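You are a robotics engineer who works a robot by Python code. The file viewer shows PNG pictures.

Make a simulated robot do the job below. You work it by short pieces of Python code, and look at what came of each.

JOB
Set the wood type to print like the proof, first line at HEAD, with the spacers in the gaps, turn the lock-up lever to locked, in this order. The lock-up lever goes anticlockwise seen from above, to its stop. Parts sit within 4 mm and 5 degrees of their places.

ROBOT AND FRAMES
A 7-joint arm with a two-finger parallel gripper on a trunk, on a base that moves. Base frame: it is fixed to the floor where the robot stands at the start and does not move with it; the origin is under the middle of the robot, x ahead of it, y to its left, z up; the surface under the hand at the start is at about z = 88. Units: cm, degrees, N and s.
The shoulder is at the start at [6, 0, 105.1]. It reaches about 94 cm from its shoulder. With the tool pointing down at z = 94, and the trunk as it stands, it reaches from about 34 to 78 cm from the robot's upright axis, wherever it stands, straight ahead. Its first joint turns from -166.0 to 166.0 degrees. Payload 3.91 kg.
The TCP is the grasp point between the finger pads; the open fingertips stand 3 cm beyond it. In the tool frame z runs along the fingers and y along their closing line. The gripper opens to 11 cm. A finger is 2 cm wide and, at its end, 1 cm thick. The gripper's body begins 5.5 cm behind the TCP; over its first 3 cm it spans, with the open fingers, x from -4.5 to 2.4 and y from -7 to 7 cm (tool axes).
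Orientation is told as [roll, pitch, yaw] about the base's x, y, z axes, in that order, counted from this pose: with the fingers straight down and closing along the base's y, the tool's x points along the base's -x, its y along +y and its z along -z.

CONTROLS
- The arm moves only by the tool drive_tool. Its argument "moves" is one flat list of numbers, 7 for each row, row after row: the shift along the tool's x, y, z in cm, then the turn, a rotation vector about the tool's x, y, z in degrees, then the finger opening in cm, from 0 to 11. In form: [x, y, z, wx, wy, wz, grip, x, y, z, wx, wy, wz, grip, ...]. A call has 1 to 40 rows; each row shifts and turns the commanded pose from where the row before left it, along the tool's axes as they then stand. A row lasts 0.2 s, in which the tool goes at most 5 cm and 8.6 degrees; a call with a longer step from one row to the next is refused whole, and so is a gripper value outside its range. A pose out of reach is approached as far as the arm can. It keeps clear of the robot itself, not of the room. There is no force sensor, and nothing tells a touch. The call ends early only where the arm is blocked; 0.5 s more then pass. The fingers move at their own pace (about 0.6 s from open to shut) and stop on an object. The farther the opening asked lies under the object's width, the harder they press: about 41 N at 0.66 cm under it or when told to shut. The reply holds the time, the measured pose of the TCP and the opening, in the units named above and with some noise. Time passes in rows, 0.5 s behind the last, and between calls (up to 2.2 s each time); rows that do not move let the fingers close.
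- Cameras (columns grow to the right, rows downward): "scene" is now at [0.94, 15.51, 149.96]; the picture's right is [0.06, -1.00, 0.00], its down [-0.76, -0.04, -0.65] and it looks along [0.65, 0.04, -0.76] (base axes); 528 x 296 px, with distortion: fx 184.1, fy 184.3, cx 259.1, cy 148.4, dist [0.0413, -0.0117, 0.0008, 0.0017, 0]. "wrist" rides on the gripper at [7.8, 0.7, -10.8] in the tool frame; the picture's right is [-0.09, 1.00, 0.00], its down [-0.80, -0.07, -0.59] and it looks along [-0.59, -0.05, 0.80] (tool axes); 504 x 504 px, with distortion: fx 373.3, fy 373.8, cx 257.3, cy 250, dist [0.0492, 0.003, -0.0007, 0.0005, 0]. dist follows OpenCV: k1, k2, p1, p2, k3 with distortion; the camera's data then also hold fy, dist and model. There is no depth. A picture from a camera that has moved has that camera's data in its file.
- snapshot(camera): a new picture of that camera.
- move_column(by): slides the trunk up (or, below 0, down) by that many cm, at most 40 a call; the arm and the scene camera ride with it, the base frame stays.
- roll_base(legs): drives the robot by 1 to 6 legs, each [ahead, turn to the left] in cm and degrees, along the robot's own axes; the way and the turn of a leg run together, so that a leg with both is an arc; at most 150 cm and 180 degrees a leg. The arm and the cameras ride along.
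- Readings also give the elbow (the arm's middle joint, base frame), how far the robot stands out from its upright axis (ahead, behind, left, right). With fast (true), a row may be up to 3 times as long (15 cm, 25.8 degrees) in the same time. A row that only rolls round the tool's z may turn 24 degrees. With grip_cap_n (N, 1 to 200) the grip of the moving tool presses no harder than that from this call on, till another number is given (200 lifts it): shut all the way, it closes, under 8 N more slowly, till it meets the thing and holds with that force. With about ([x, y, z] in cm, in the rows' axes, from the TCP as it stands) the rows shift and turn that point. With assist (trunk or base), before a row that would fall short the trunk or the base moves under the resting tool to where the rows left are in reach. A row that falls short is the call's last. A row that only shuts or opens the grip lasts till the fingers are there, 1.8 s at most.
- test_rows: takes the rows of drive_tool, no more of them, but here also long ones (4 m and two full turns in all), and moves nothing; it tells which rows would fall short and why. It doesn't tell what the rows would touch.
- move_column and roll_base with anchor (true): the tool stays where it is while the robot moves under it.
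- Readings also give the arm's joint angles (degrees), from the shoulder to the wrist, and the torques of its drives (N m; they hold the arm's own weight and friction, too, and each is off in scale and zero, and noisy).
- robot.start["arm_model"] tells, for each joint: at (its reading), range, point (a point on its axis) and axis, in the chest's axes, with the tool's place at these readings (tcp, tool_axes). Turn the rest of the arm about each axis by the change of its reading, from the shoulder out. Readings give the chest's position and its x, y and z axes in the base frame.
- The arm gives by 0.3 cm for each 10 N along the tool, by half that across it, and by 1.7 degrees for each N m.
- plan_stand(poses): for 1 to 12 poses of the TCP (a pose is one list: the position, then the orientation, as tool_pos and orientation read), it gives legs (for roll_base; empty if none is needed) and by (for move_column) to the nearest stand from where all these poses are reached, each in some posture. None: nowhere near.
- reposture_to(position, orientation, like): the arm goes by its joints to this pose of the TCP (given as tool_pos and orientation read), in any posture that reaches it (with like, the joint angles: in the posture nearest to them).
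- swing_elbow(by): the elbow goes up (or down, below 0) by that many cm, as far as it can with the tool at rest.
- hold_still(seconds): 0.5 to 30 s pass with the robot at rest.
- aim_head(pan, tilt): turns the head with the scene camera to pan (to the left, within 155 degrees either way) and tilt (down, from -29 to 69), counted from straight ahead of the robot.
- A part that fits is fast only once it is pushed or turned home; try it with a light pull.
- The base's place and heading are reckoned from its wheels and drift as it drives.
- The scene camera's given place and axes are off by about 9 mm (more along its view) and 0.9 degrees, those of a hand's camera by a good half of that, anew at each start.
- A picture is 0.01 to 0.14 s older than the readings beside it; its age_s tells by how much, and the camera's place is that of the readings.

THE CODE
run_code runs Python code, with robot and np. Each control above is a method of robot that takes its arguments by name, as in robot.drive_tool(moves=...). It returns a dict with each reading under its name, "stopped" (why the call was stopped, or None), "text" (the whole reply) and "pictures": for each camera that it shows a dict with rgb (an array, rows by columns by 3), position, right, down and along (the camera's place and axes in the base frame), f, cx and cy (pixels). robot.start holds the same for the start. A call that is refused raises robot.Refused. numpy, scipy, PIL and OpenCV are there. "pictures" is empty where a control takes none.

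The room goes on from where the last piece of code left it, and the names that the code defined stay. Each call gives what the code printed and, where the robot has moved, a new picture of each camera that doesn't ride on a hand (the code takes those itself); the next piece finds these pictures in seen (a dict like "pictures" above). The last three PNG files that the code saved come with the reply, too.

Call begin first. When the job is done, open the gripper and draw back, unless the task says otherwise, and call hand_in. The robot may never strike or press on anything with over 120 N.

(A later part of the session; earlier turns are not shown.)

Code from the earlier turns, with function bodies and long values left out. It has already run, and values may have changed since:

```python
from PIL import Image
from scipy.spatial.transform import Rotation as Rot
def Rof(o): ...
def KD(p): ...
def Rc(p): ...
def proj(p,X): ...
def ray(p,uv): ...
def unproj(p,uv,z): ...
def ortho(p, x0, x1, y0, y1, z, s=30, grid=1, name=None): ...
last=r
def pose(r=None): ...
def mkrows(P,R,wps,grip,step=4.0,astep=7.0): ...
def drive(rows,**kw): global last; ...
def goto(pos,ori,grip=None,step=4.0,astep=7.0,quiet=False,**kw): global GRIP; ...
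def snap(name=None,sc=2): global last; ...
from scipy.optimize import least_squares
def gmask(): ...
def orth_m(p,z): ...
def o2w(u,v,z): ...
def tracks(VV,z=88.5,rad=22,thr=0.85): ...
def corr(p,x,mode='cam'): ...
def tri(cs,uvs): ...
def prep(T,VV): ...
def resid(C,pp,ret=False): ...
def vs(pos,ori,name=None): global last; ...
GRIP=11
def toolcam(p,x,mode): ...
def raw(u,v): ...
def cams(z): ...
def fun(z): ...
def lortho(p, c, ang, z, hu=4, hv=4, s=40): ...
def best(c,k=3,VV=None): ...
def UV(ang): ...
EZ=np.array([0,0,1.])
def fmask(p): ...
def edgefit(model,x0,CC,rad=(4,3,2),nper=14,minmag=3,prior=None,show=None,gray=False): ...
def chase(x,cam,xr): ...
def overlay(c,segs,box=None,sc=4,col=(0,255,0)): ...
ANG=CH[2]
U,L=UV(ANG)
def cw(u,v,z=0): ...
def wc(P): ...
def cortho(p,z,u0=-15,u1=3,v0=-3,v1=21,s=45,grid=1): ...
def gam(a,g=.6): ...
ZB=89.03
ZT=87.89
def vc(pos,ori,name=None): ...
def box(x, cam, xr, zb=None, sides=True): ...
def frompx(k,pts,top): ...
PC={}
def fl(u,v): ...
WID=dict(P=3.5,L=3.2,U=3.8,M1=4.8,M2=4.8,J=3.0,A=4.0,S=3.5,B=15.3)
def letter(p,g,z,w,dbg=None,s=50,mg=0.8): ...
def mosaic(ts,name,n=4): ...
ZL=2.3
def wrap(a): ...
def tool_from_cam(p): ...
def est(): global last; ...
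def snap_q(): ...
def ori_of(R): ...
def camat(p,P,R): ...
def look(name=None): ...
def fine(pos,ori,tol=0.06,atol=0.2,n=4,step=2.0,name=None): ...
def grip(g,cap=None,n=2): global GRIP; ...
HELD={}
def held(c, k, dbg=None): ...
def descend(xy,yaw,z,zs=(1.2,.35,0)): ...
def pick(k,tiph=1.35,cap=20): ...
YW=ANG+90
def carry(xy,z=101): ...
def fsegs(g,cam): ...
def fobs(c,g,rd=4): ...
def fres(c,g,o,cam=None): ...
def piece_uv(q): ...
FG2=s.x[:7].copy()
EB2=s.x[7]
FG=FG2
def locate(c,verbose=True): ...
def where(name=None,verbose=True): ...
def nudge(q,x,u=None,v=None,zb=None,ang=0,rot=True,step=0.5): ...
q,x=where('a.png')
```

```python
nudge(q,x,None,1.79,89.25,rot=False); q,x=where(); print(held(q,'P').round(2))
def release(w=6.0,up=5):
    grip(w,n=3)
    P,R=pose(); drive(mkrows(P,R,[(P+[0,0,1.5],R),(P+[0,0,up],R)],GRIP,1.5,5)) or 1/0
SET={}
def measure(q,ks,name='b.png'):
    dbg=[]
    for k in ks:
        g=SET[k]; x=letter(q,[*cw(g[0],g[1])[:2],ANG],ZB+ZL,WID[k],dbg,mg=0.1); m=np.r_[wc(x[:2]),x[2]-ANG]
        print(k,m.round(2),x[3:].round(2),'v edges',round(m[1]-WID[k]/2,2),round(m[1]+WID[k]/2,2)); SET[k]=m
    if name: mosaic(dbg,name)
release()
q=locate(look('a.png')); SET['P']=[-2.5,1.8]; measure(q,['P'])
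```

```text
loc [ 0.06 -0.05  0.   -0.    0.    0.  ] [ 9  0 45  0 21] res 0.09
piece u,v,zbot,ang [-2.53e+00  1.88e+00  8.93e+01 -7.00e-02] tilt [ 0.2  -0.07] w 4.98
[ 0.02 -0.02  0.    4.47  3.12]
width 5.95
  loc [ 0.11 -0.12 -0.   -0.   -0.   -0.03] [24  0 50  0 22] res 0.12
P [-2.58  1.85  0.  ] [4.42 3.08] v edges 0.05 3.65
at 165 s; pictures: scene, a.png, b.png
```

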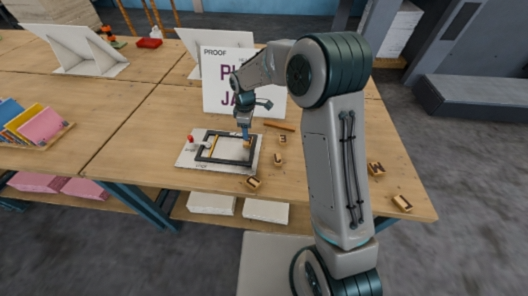

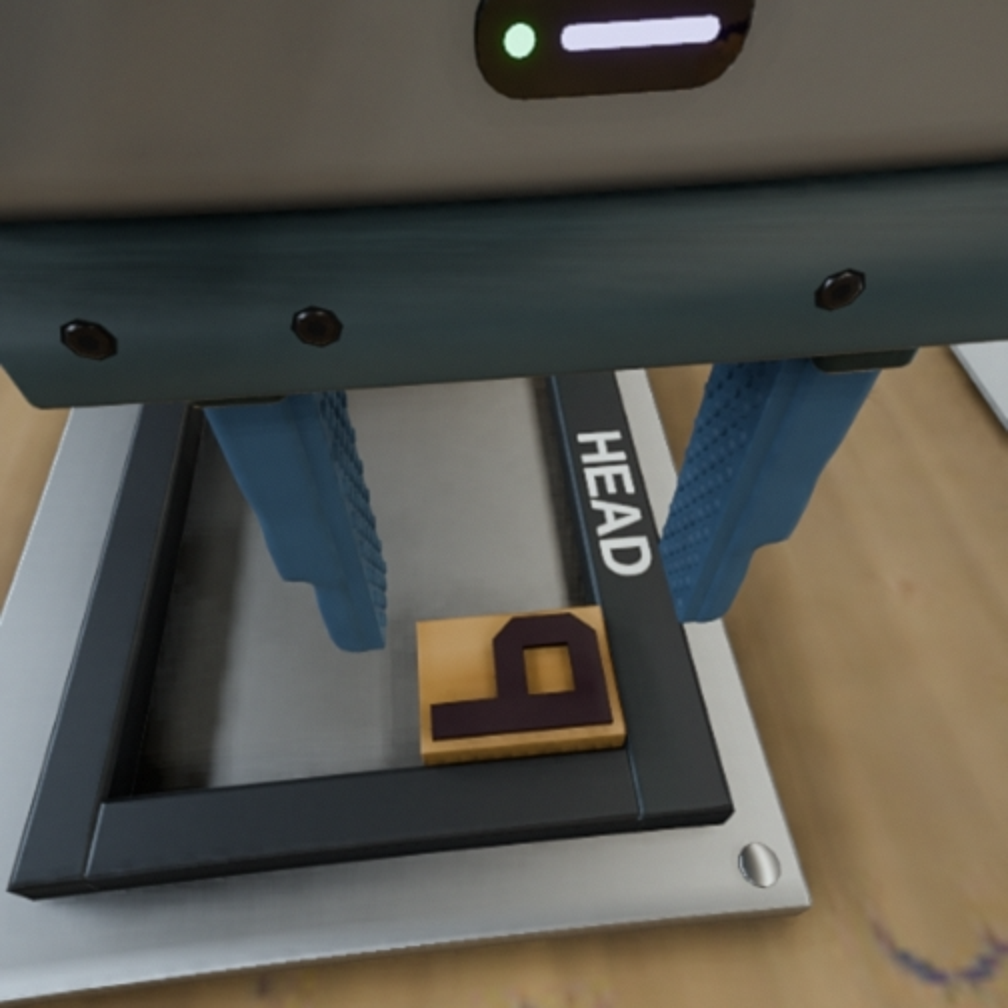

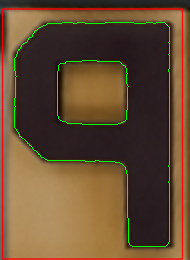

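```python
def hover(k,z=96.5,g=7.5,name='a.png'):
    global GRIP
    x=PC[k]; yaw=wrap(x[2]+90); P,R=pose(); y0=last['orientation'][2]
    goto([P[0],P[1],101],[0,0,y0],quiet=True); GRIP=g; P,R=pose()
    mid=np.r_[(P[:2]+x[:2])/2,101]; mid[0]=min(max(mid[0],53),62)
    rows=mkrows(P,R,[(mid,Rof([0,0,(y0+yaw)/2])),(np.r_[x[:2],101],Rof([0,0,yaw]))],GRIP,3.5,7)
    drive(rows) or 1/0
    goto([x[0],x[1],z],[0,0,yaw],step=1.5)
    c=look(name); dbg=[]; m=letter(c,x,ZT+ZL,WID[k],dbg); print(k,m.round(2),'was',x[:3].round(2)); mosaic(dbg,'b.png')
    if np.linalg.norm(m[:2]-x[:2])<0.6: PC[k][:3]=m[:3]
    else: raise RuntimeError('moved')
    return c
c=hover('L')
```

```text
at [37.3, -16.97, 96.51] [-0.1, 0.1, 111.3] w 7.49 j [43.5, 14.0, -9.4, 125.8, 3.7, 40.3, -171.7]
L [ 37.29 -16.93  21.3    4.44   2.62] was [ 37.27 -17.17  21.3 ]
at 171 s; pictures: scene, a.png, b.png
```

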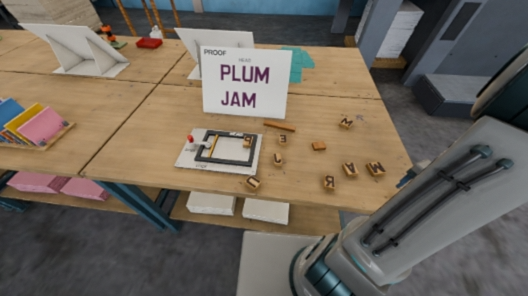

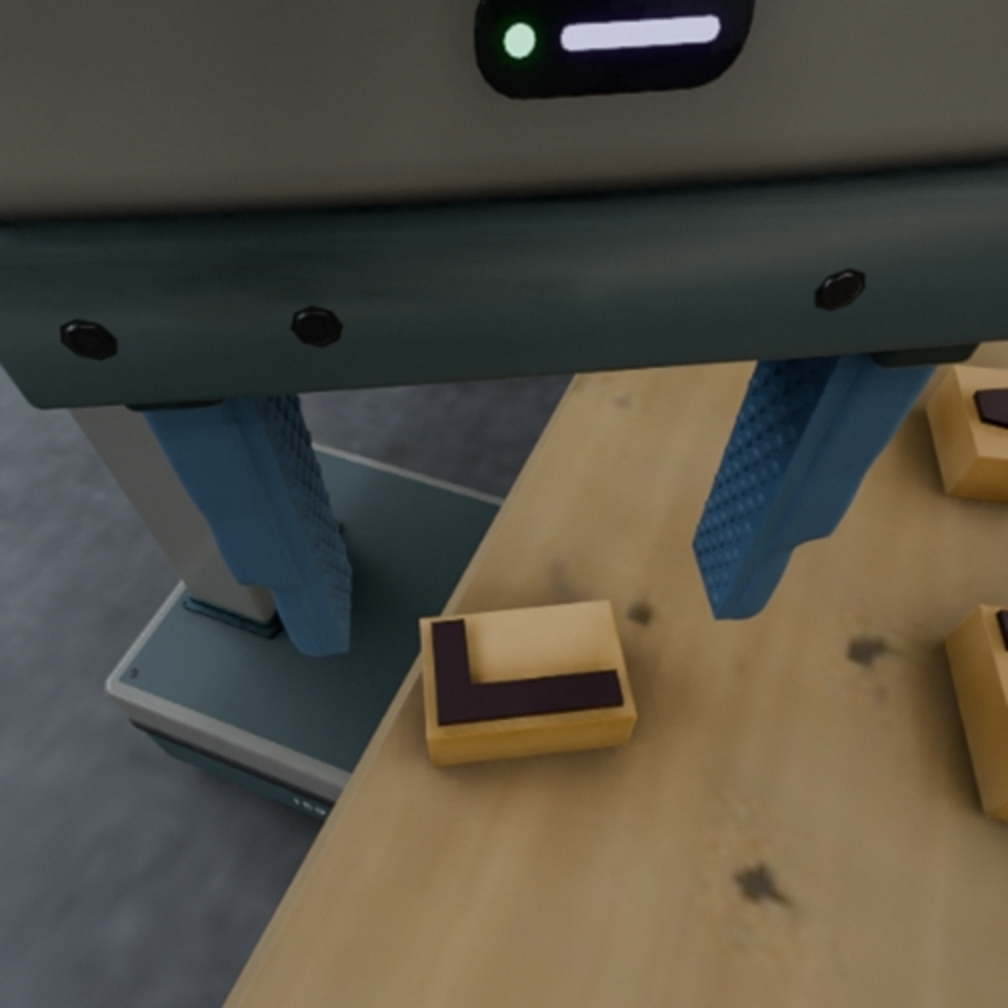

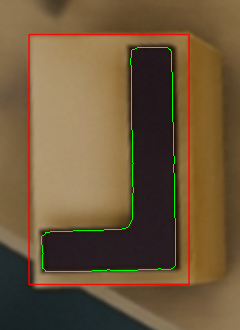

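```python
PC['L'][2]=20.3; PC['L'][1]=-17.0
pick('L'); print(last['joint angles'])
```

```text
down [ 37.26 -16.94  92.29] want [ 37.29 -17.    92.2 ] [ -0.28  -0.28 110.3 ]
width 4.99
bot -4.4 [-0.02 -0.   -1.2   4.49  2.66] [-0.02 -0.02 -1.6   4.51  2.65] 4.99
[52.2, 10.4, 0.4, 124.3, 0.0, 45.1, -167.1]
at 180 s; pictures: scene, a.png, b.png
```

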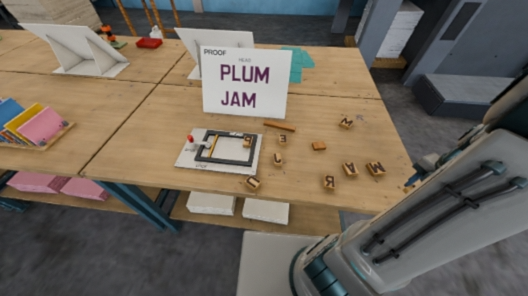

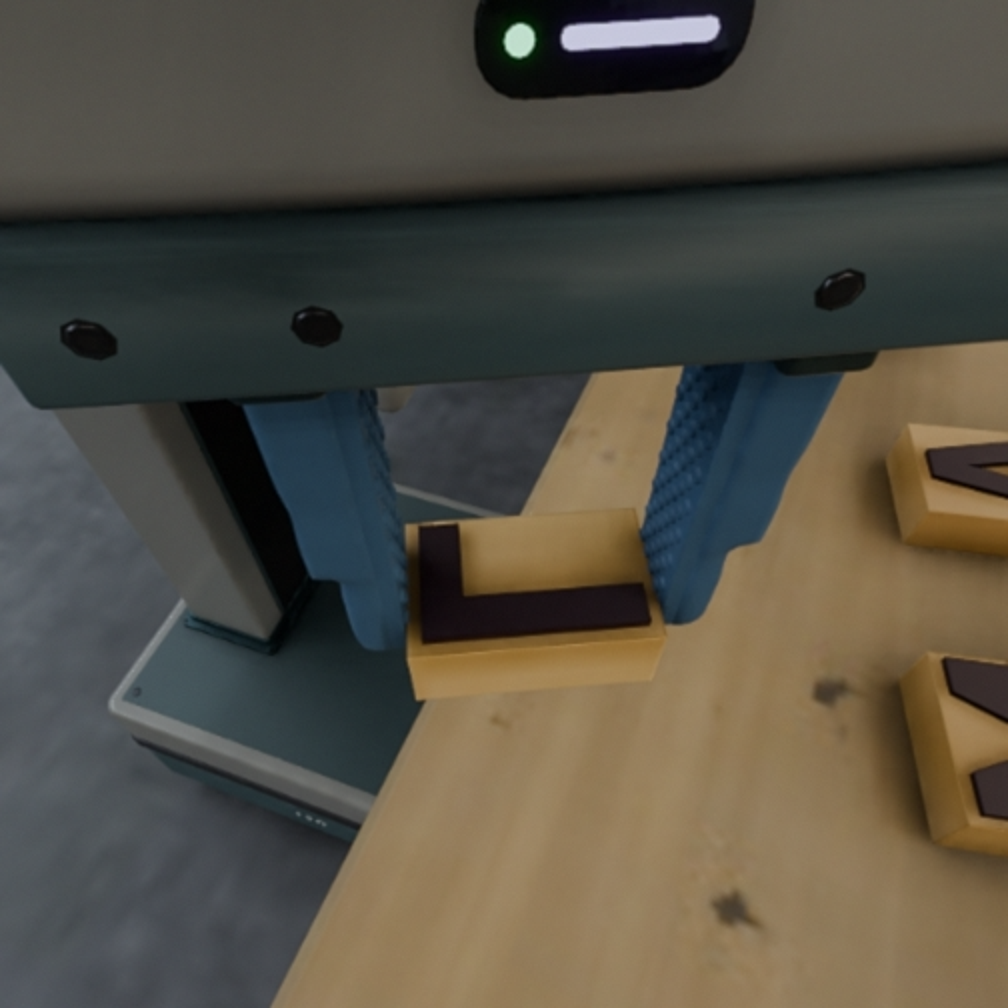

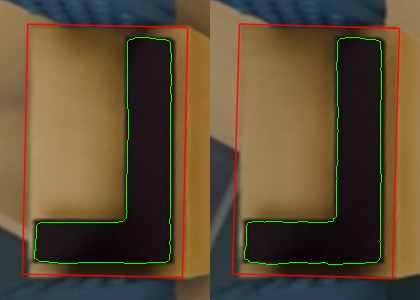

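```python
def bring(u,v,zb=92.0):
    T0=cw(u,v); carry(T0[:2])
    descend(T0[:2],YW,zb-HELD['bot'],zs=(1.5,.4,0))
    return where()
q,x=bring(-2.85,5.6)
nudge(q,x,-2.82,5.6,91.6,rot=False); q,x=where('a.png'); measure(q,['P'])
```

```text
at [64.98, 39.45, 101.1] [0.0, -0.3, 81.8] 4.99 [-14.3, 32.1, 24.2, 90.1, -14.3, 60.7, -44.5]
down [64.97 39.57 96.4 ] want [65.07 39.48 96.4 ] [-0.11 -0.34 81.37]
  loc [ 0.09 -0.09  0.   -0.   -0.    0.03] [21  0  0  0 22] res 0.13
piece u,v,zbot,ang [-2.9   5.58 92.01 -0.24] tilt [-0.12 -0.33] w 4.99
  loc [-0.01 -0.04 -0.   -0.    0.    0.02] [21  0  0  0 22] res 0.09
piece u,v,zbot,ang [-2.73  5.63 91.53 -0.28] tilt [-0.12 -0.28] w 4.99
P [-2.59  1.83  0.4 ] [4.46 3.06] v edges 0.03 3.63
at 191 s; pictures: scene, a.png, b.png
```

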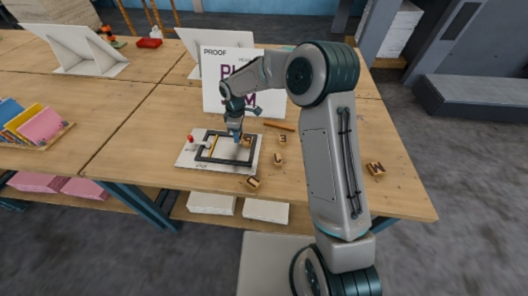

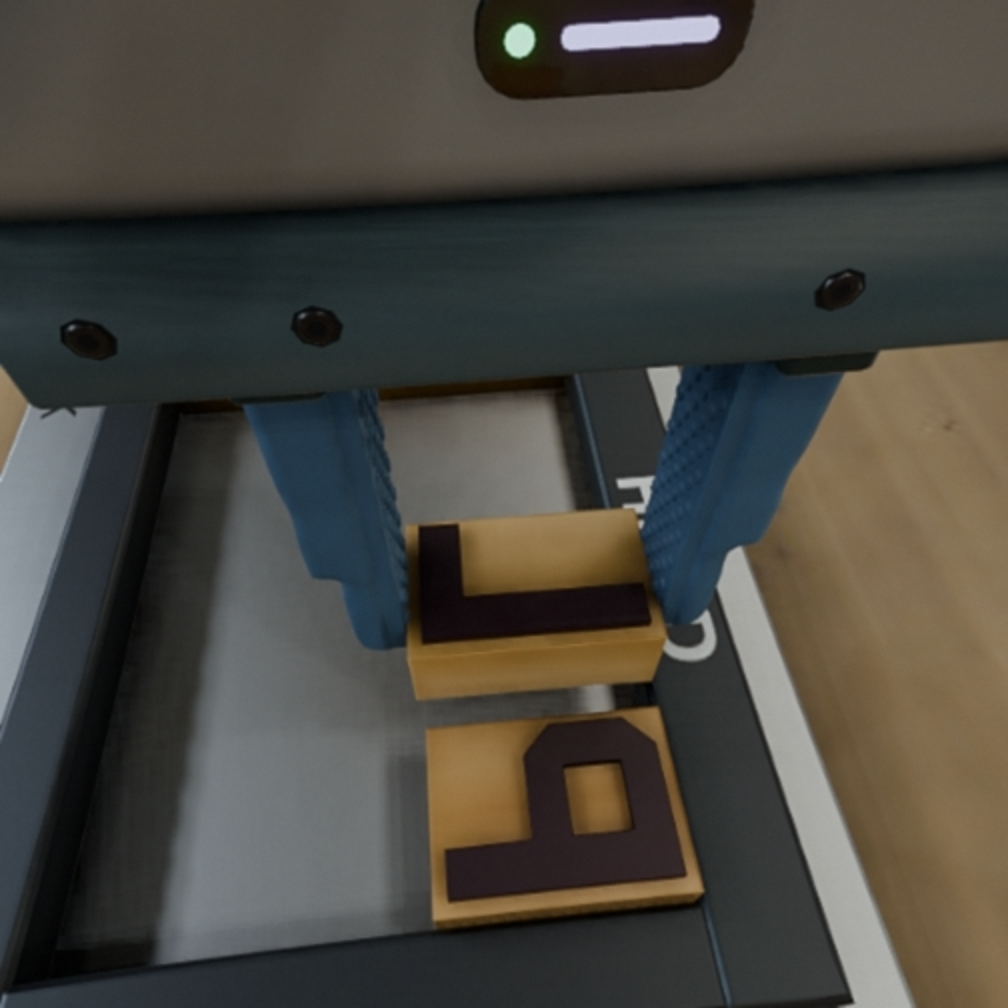

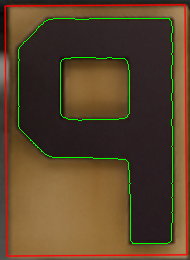

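```python
nudge(q,x,-2.78,5.58,89.6,rot=False); q,x=where()
nudge(q,x,-2.56,5.22,89.2,rot=False,step=.3); q,x=where('a.png'); measure(q,['P']); print(held(q,'L').round(2))
```

```text
loc [ 0.09 -0.07  0.   -0.   -0.    0.02] [18  0  0  0 21] res 0.1
piece u,v,zbot,ang [-2.79  5.66 89.58 -0.26] tilt [-0.07 -0.28] w 4.99
  loc [ 0.09  0.03  0.   -0.    0.   -0.02] [16  0 12  0 21] res 0.1
piece u,v,zbot,ang [-2.56  5.21 89.11 -0.17] tilt [-0.07 -0.36] w 4.99
P [-2.56  1.81 -0.4 ] [4.43 3.07] v edges 0.01 3.61
[-0.02 -0.02 -1.4   4.5   2.65]
at 194 s; pictures: scene, a.png, b.png
```

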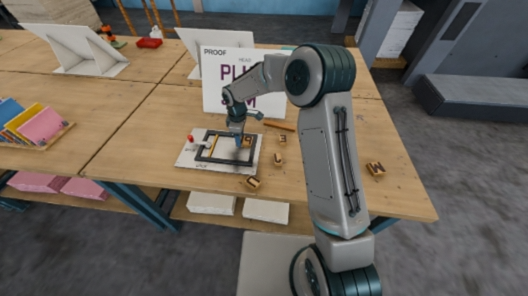

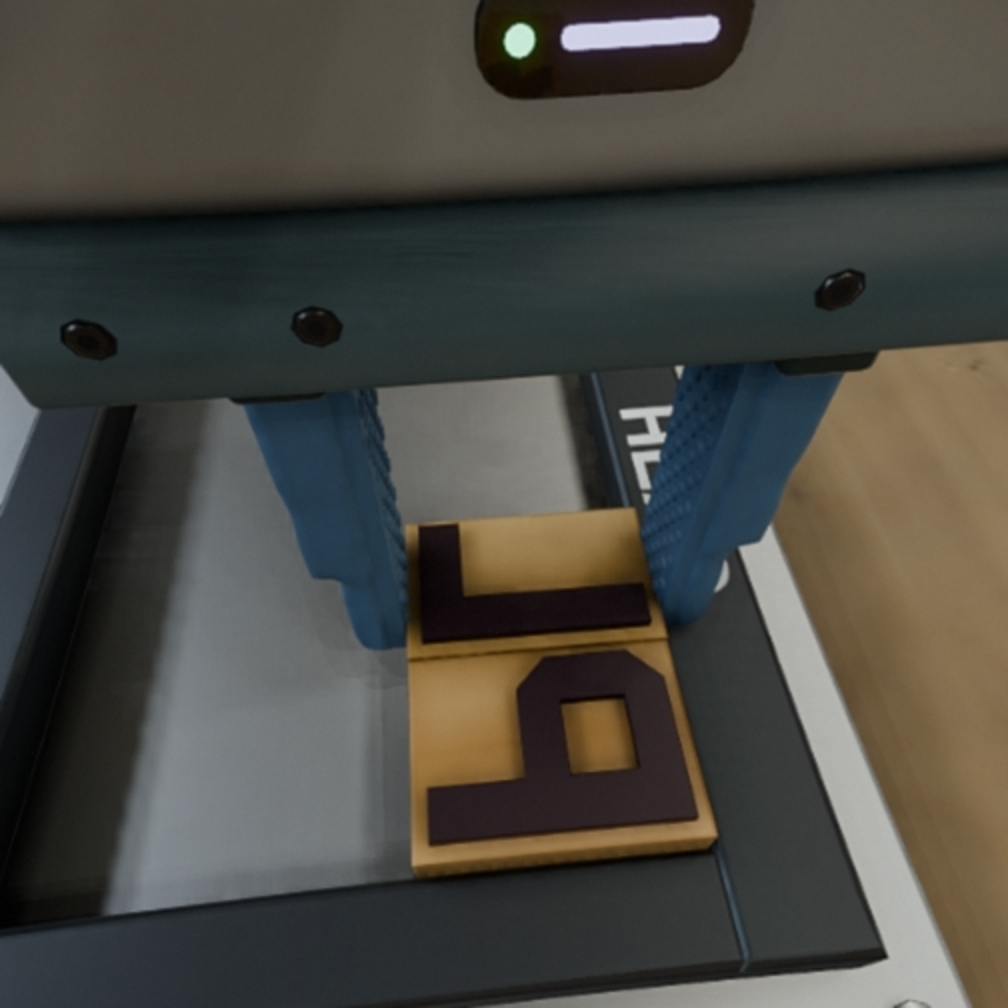

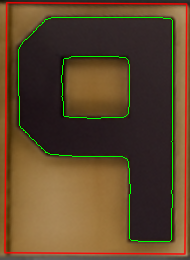

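```python
release()
q=locate(look('c.png')); SET['L']=[-2.56,5.2]; measure(q,['P','L'],None)
c=hover('U',g=6.4)
```

```text
width 5.99
  loc [ 0.01 -0.09 -0.   -0.   -0.   -0.01] [31  0  0  0 22] res 0.11
P [-2.59  1.83  0.  ] [4.44 3.06] v edges 0.03 3.63
L [-2.6   5.28  0.  ] [4.46 2.66] v edges 3.68 6.88
at [45.37, 33.42, 96.58] [0.0, 0.2, -38.0] w 6.41 j [-28.5, 8.9, 9.0, 132.5, -2.0, 38.8, 72.1]
U [  45.46   33.45 -128.2     4.42    3.28] was [  45.44   33.44 -128.2 ]
at 203 s; pictures: scene, c.png, a.png, b.png
```

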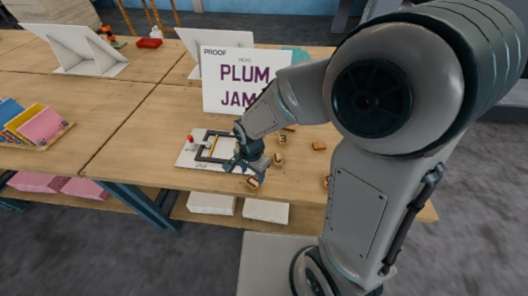

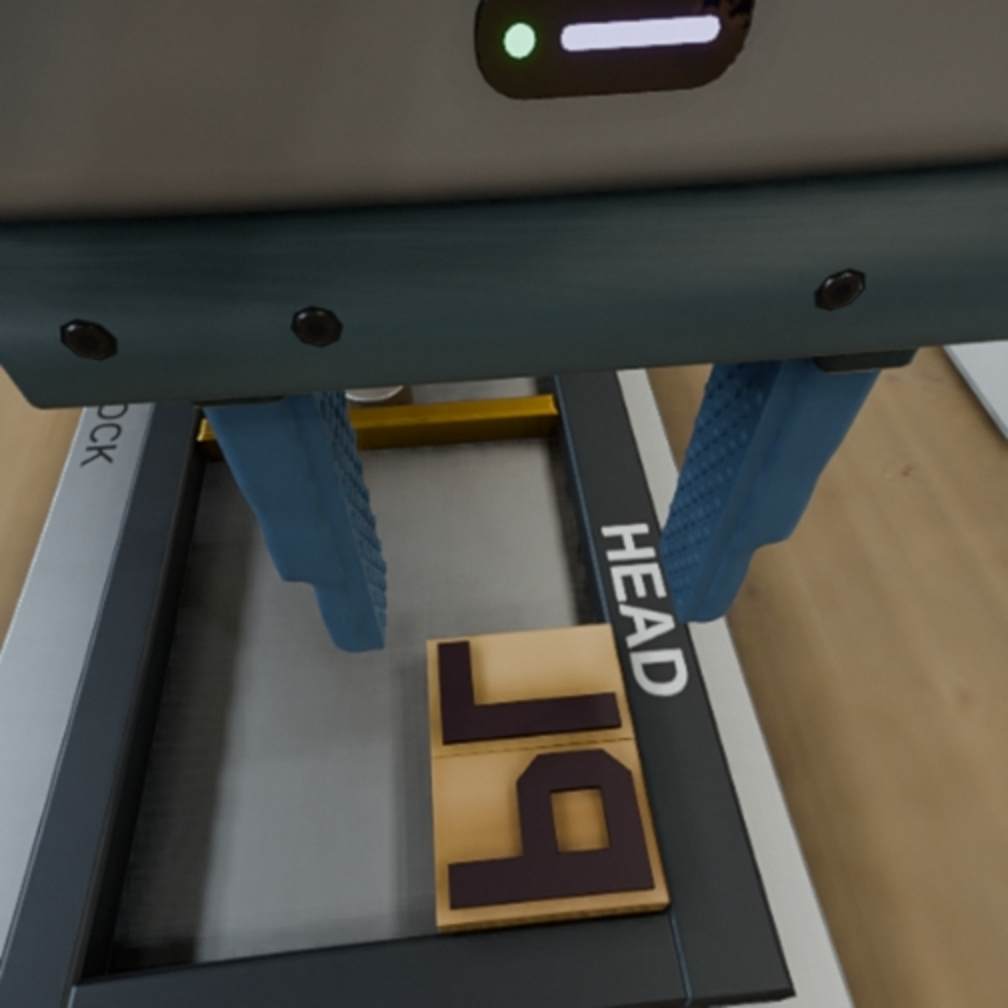

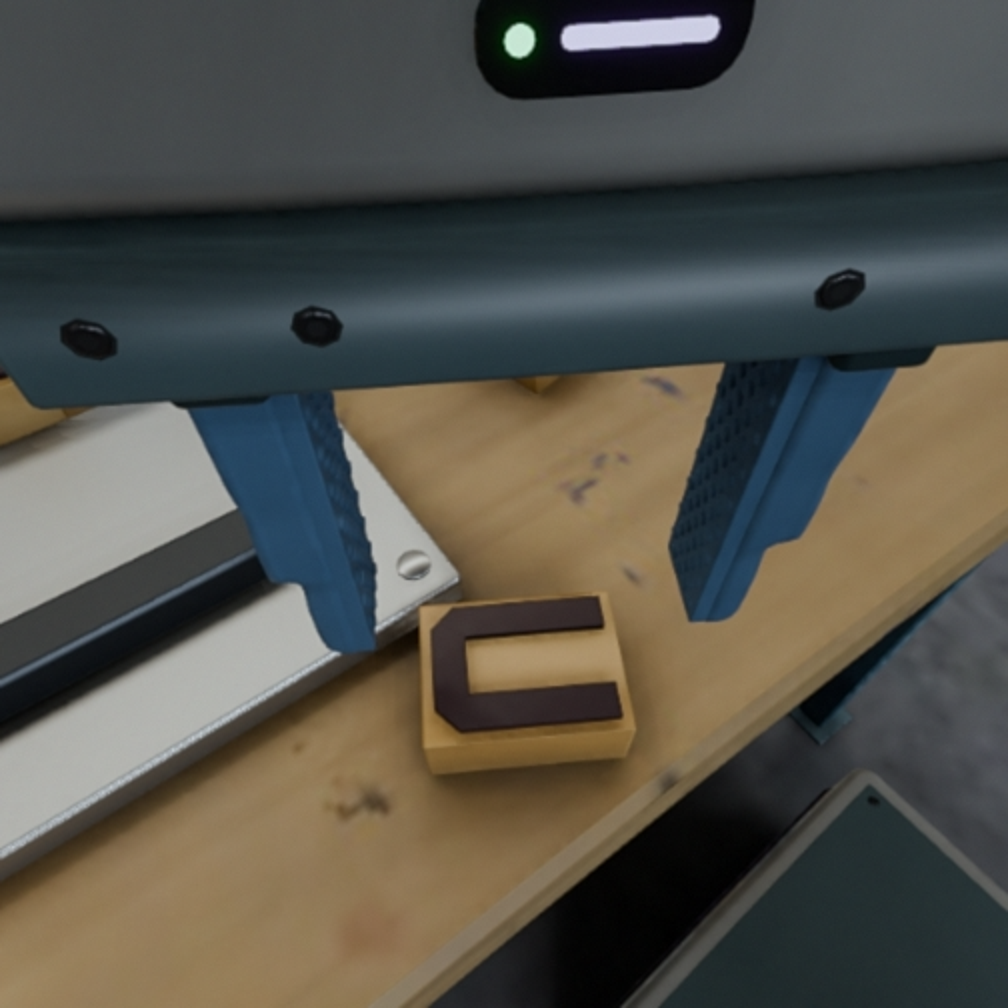

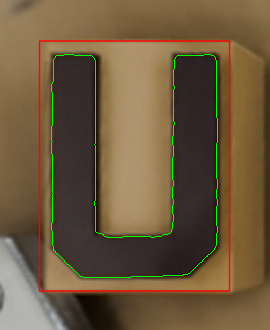

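```python
pick('U',tiph=1.42)
q,x=bring(-2.85,6.86+1.9+.35)
nudge(q,x,-2.82,9.1,91.6,rot=False); q,x=where('a.png'); measure(q,['L'],None); print(held(q,'U').round(2))
```

```text
down [45.44 33.5  92.18] want [45.46 33.45 92.27] [  0.08   0.15 -38.11]
width 4.97
bot -4.34 [-0.02  0.04  0.    4.42  3.34] [-0.02  0.05 -0.6   4.44  3.33] 4.97
at [65.57, 42.9, 101.12] [-0.4, 0.0, 81.2] 4.97 [-17.0, 35.4, 26.1, 85.1, -16.8, 63.1, -39.5]
down [65.44 43.02 96.28] want [65.58 42.95 96.34] [-3.400e-01  2.000e-02  8.163e+01]
  loc [ 0.1   0.01  0.   -0.   -0.    0.01] [21  0  0  0  0] res 0.09
piece u,v,zbot,ang [-2.9   9.2  91.94 -0.  ] tilt [-0.33  0.02] w 4.97
  loc [ 0.09  0.01  0.   -0.   -0.    0.  ] [20  0  0  0  0] res 0.07
piece u,v,zbot,ang [-2.870e+00  9.000e+00  9.159e+01  6.000e-02] tilt [-0.34  0.01] w 4.97
L [-2.59  5.19  0.  ] [4.44 2.64] v edges 3.59 6.79
[-0.02  0.06  0.4   4.44  3.32]
at 223 s; pictures: scene, b.png, a.png
```

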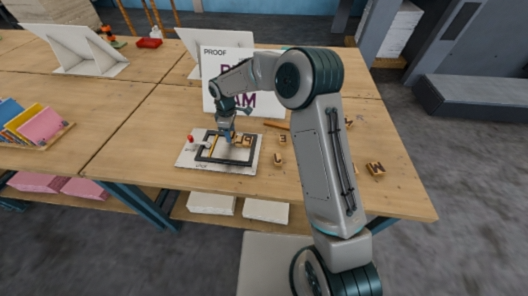

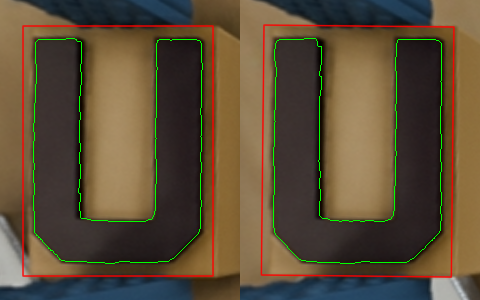

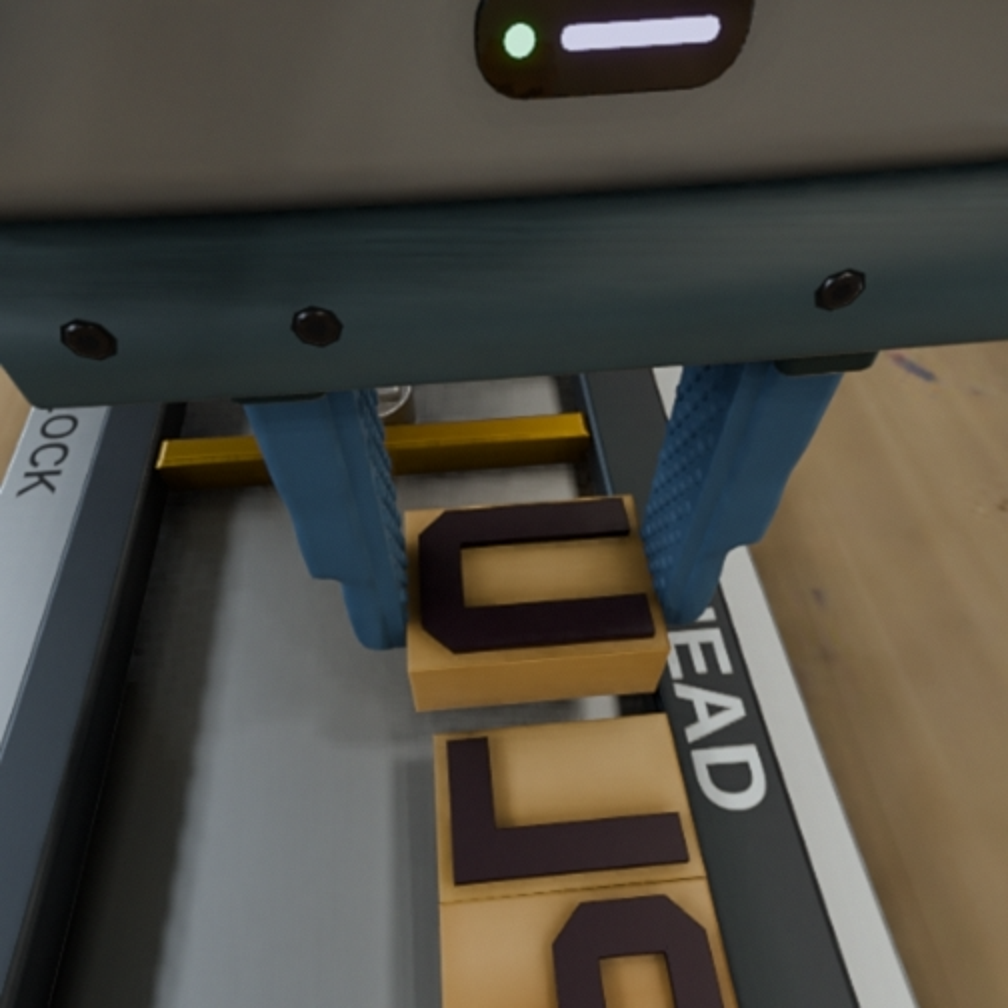

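```python
SET['P']=np.array([-2.58,1.83,0]); SET['L']=np.array([-2.59,5.25,0])
def wrel(k,name=None,useu=False):
    q=locate(look(name),False); g=SET[k]
    m=letter(q,[*cw(g[0],g[1])[:2],ANG],ZB+ZL,WID[k],None,mg=0.1); d=np.array(g[:2])-wc(m[:2])
    if np.abs(d).max()>0.35: print('reference off',d,m); raise RuntimeError('ref')
    q=camat(q,q['P']+d[1]*L+(d[0]*U if useu else 0),q['R']); x=piece_uv(q)
    print('ref',k,d.round(2),m[3:].round(2),'piece',x.round(2),'tilt',ori_of(q['R'])[:2].round(2),'w',last['width']); return q,x
q,x=wrel('L')
nudge(q,x,-2.8,9.08,89.6,rot=False); q,x=wrel('L')
nudge(q,x,-2.56,8.73,89.22,rot=False,step=.3); q,x=wrel('L','a.png'); print(held(q,'U').round(2))
```

```text
ref L [-0.01  0.08] [4.47 2.62] piece [-2.870e+00  9.090e+00  9.159e+01  6.000e-02] tilt [-0.34  0.01] w 4.97
ref L [ 0.   -0.01] [4.46 2.64] piece [-2.860e+00  9.110e+00  8.958e+01  2.000e-02] tilt [-0.3  -0.04] w 4.97
ref L [-0.01 -0.  ] [4.47 2.65] piece [-2.56  8.79 89.19  0.09] tilt [-0.37 -0.08] w 4.97
[-0.01  0.05  0.    4.44  3.32]
at 226 s; pictures: scene, a.png
```

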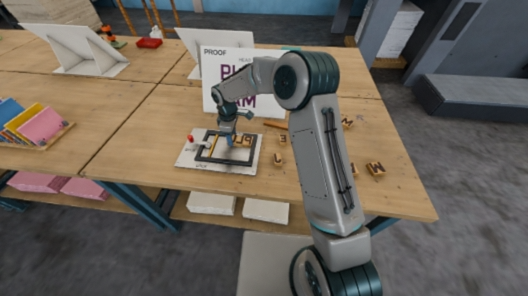

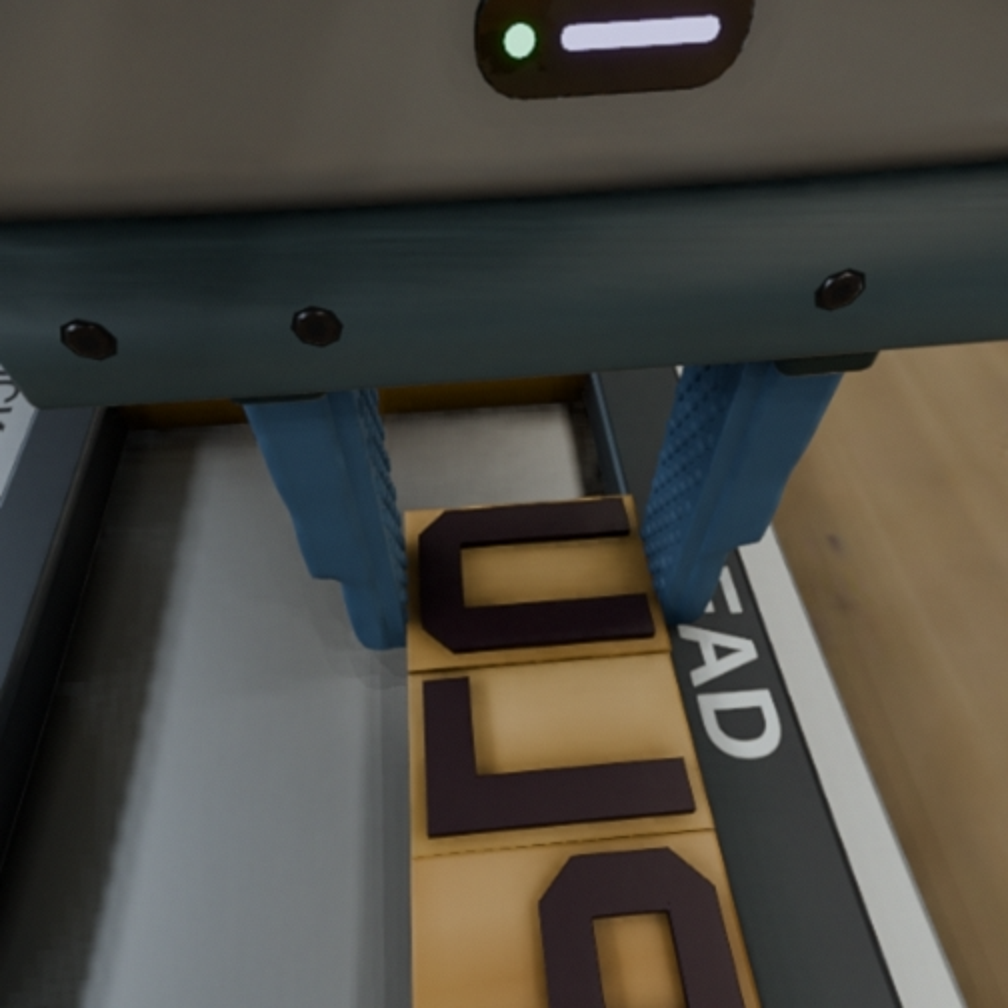

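```python
nudge(q,x,None,8.70,None,rot=False,step=.3); q,x=wrel('L')
release()
T0=cw(-4,7.5); goto([T0[0],T0[1],102],[0,0,YW],grip=10)
q=locate(look('a.png')); SET['U']=[-2.56,8.75]; measure(q,['P','L','U'],None)
Image.fromarray(gam(cortho(q,ZB+2.2,-9,3,-2,18,s=60))).save('b.png')
```

```text
ref L [0.02 0.04] [4.49 2.66] piece [-2.590e+00  8.750e+00  8.926e+01  5.000e-02] tilt [-0.24 -0.13] w 4.97
width 5.97
at [64.08, 41.15, 101.72] [0.0, 0.5, 81.7] w 9.97 j [-15.3, 32.3, 26.5, 89.2, -15.9, 62.5, -40.9]
  loc [-0.02  0.14  0.    0.    0.    0.02] [46  0  0 37  0] res 0.09
P [-2.56  1.86  0.  ] [4.42 3.04] v edges 0.06 3.66
L [-2.57  5.24 -1.  ] [4.45 2.61] v edges 3.64 6.84
U [-2.56  8.82  0.  ] [4.42 3.24] v edges 6.92 10.72
at 231 s; pictures: scene, a.png, b.png
```

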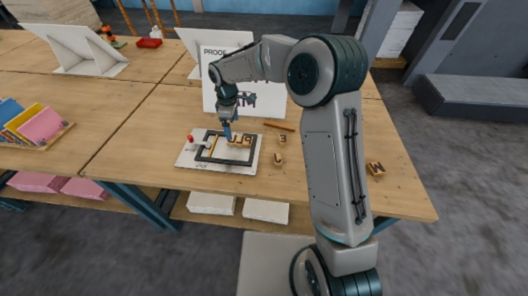

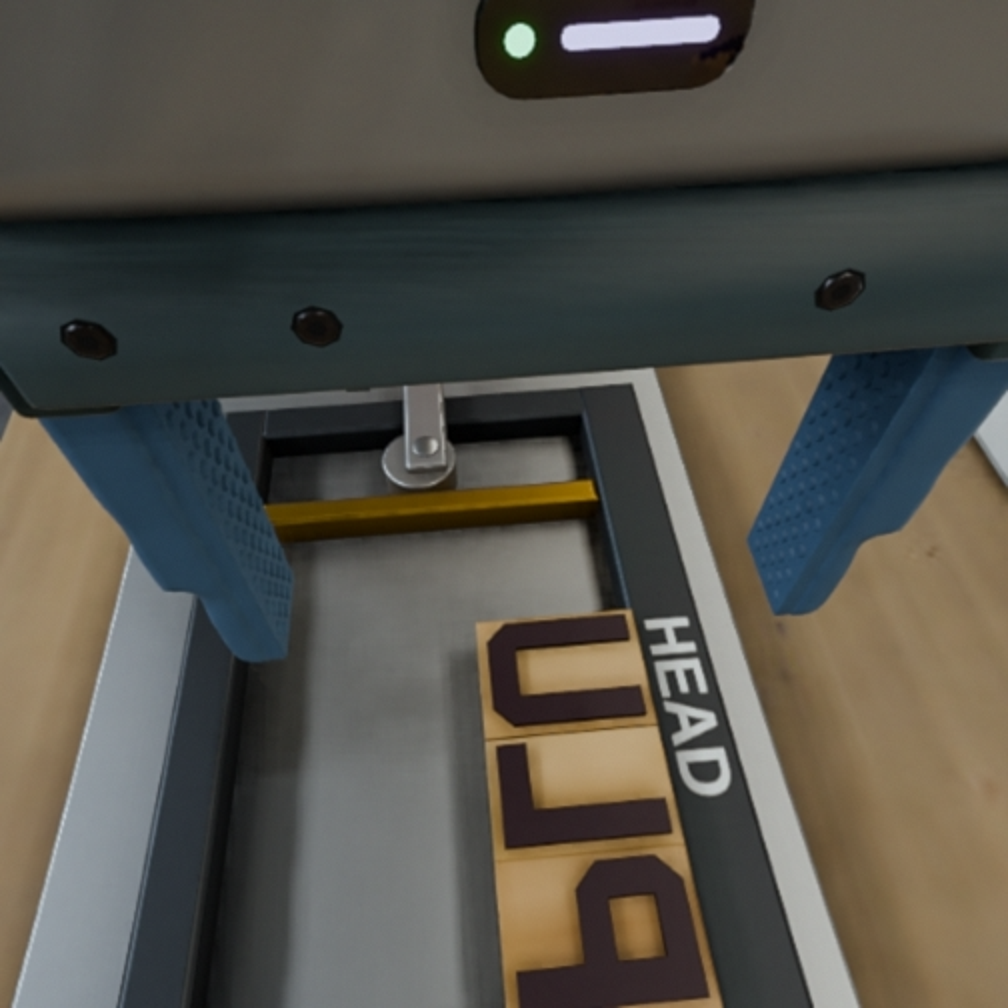

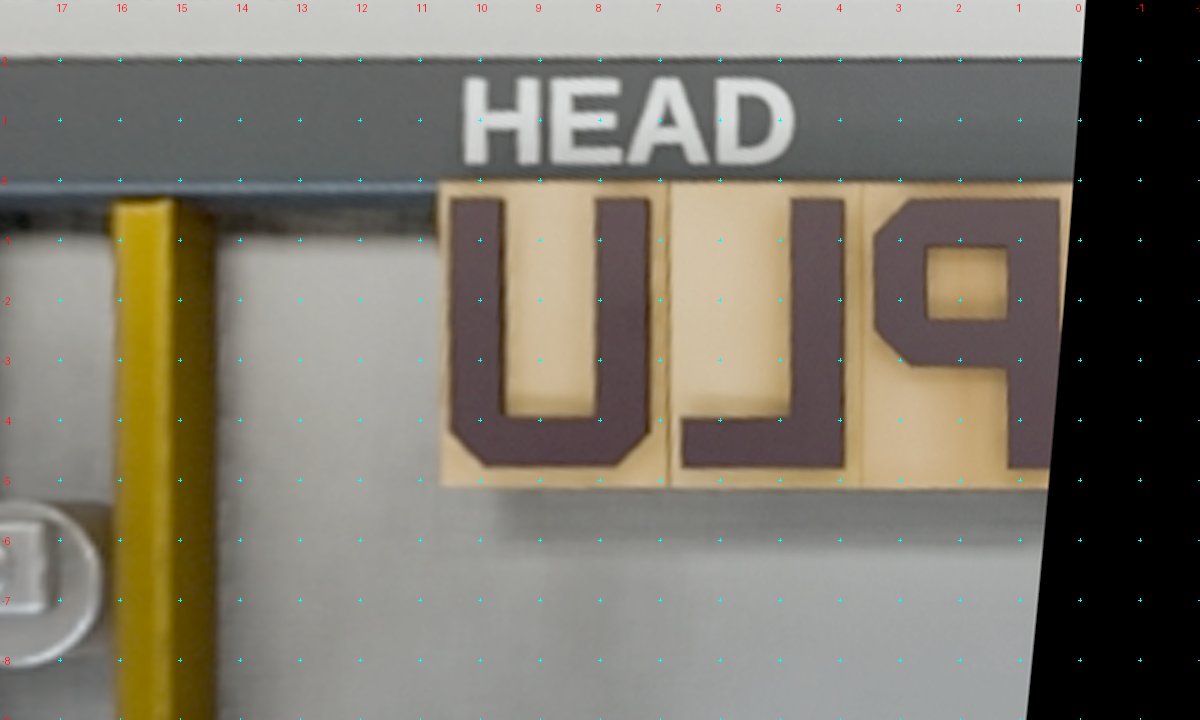

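```python
SET['P']=np.array([-2.58,1.83,0]); SET['L']=np.array([-2.58,5.24,0]); SET['U']=np.array([-2.57,8.79,0])
c=hover('M1',g=7)
pick('M1',tiph=1.4)
q,x=bring(-2.9,13.25)
q,x=wrel('U','a.png'); print(held(q,'M1').round(2))
```

```text
at [50.98, -14.04, 96.38] [0.1, 0.1, -83.0] w 6.98 j [20.9, 23.1, -17.3, 112.5, 9.6, 45.8, 34.4]
M1 [  50.96  -14.11 -173.      4.38    4.26] was [  51.05  -14.16 -173.  ]
down [ 50.94 -14.1   92.35] want [ 50.96 -14.11  92.25] [-1.70e-01 -7.00e-02 -8.29e+01]
width 5.01
bot -4.42 [-0.   -0.    0.4   4.43  4.29] [-0.01  0.01  0.4   4.42  4.3 ] 5.01
at [66.18, 46.93, 100.8] [0.2, 0.2, 81.7] 5.01 [-20.9, 40.1, 27.2, 78.0, -18.8, 66.6, -36.5]
down [66.15 47.07 96.33] want [66.14 47.06 96.42] [ 0.15 -0.25 81.48]
  loc [ 0.06 -0.02 -0.   -0.    0.    0.  ] [20  0  0 35  0] res 0.13
piece u,v,zbot,ang [-2.85 13.27 91.91 -0.16] tilt [ 0.15 -0.25] w 5.01
ref U [0.01 0.04] [4.46 3.27] piece [-2.84 13.31 91.91 -0.16] tilt [ 0.15 -0.25] w 5.01
[-0.01 -0.    0.    4.44  4.3 ]
at 258 s; pictures: scene, b.png, a.png
```

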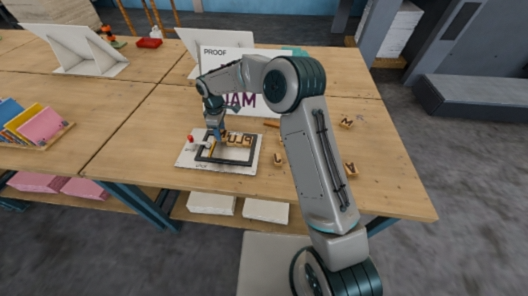

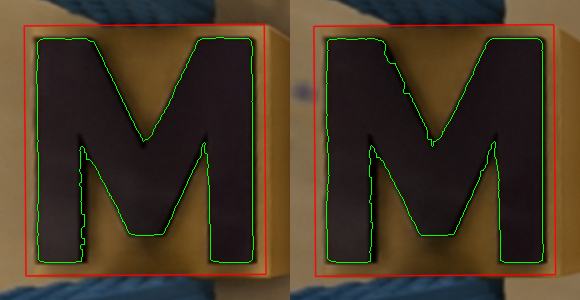

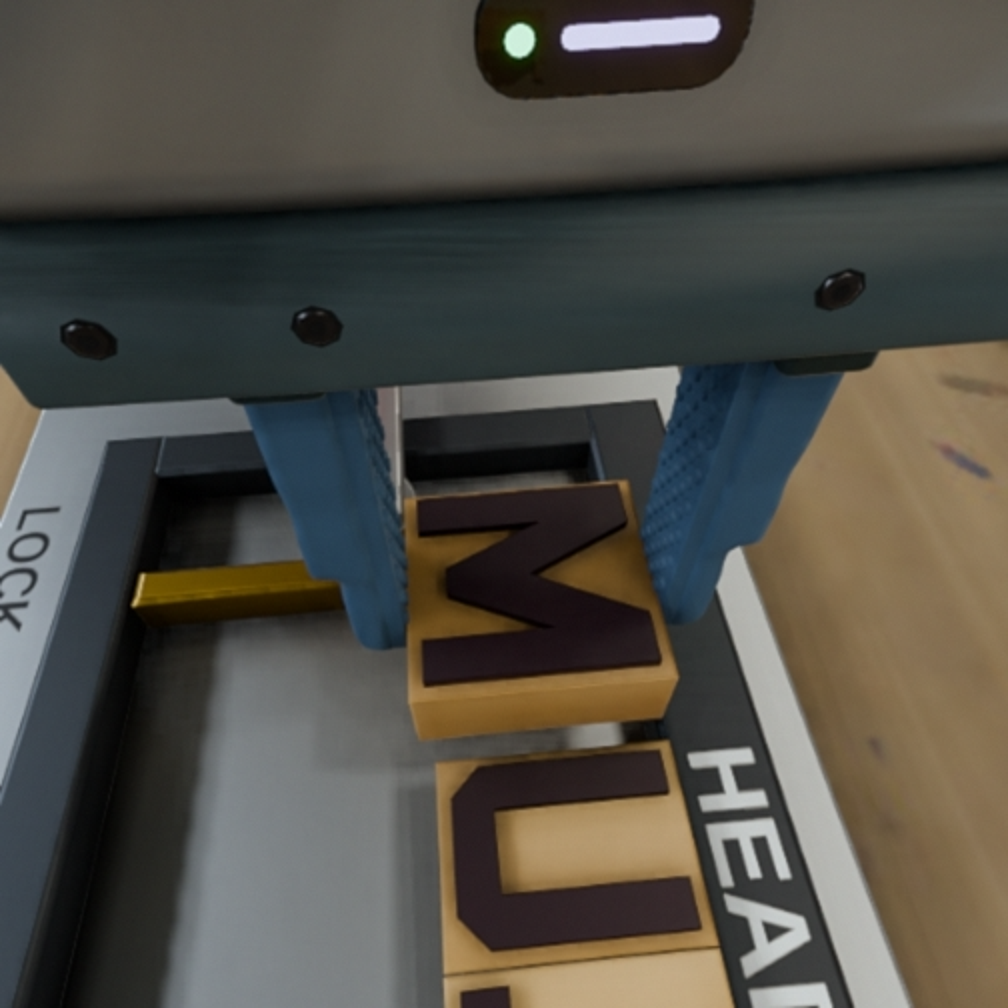

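```python
nudge(q,x,-2.82,13.27,91.4,rot=False); q,x=wrel('U')
nudge(q,x,-2.82,13.22,90.7,rot=False); q,x=wrel('U','a.png'); print(held(q,'M1').round(2))
```

```text
ref U [0.02 0.06] [4.45 3.28] piece [-2.84 13.23 91.43 -0.15] tilt [ 0.15 -0.26] w 5.01
ref U [0.03 0.03] [4.48 3.28] piece [-2.82 13.27 90.66 -0.13] tilt [ 0.11 -0.28] w 5.01
[-0.01 -0.    0.4   4.42  4.31]
at 260 s; pictures: scene, a.png
```

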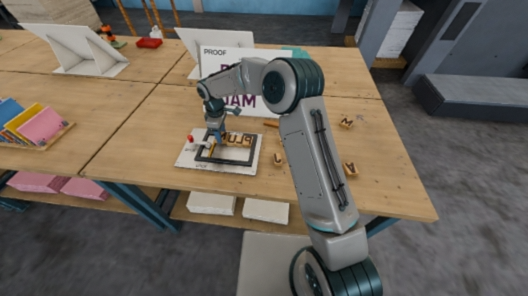

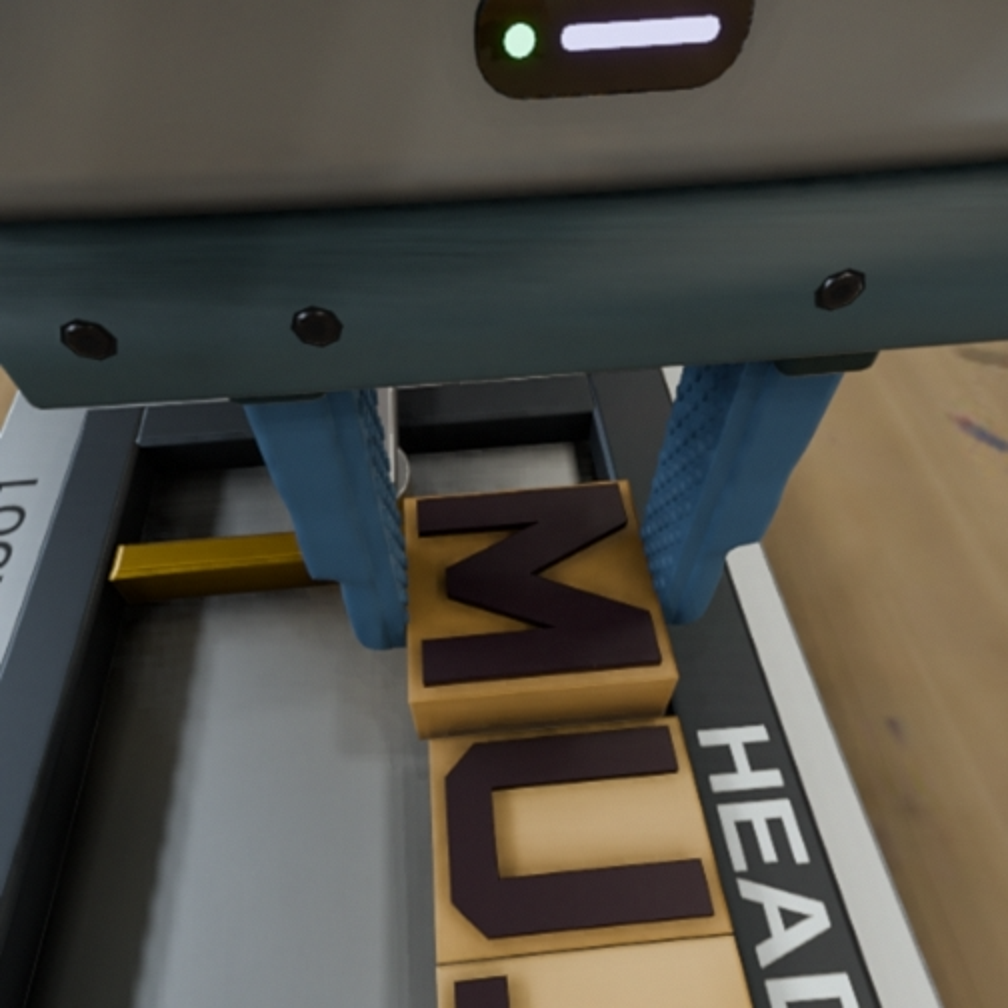

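```python
nudge(q,x,-2.8,13.17,90.1,rot=False,step=.3); q,x=wrel('U'); h=held(q,'M1'); print(h.round(2))
assert abs(h[1]-HELD['h'][1])<0.06
nudge(q,x,-2.75,13.17,89.5,rot=False,step=.3); q,x=wrel('U'); h=held(q,'M1'); print(h.round(2))
assert abs(h[1]-HELD['h'][1])<0.06
nudge(q,x,-2.55,13.09,89.2,rot=False,step=.3); q,x=wrel('U','a.png'); h=held(q,'M1'); print(h.round(2))
```

```text
ref U [ 0.02 -0.05] [4.48 3.29] piece [-2.79 13.21 90.17 -0.16] tilt [ 0.13 -0.28] w 5.01
[-0.   -0.    0.    4.42  4.3 ]
ref U [0.03 0.01] [4.48 3.28] piece [-2.77 13.2  89.49 -0.14] tilt [ 0.16 -0.24] w 5.01
[-0.01 -0.01  0.4   4.42  4.28]
ref U [ 0.02 -0.01] [4.46 3.28] piece [-2.63 13.13 89.17 -0.09] tilt [ 0.06 -0.27] w 5.01
[-0.   -0.01  0.    4.42  4.28]
at 264 s; pictures: scene, a.png
```

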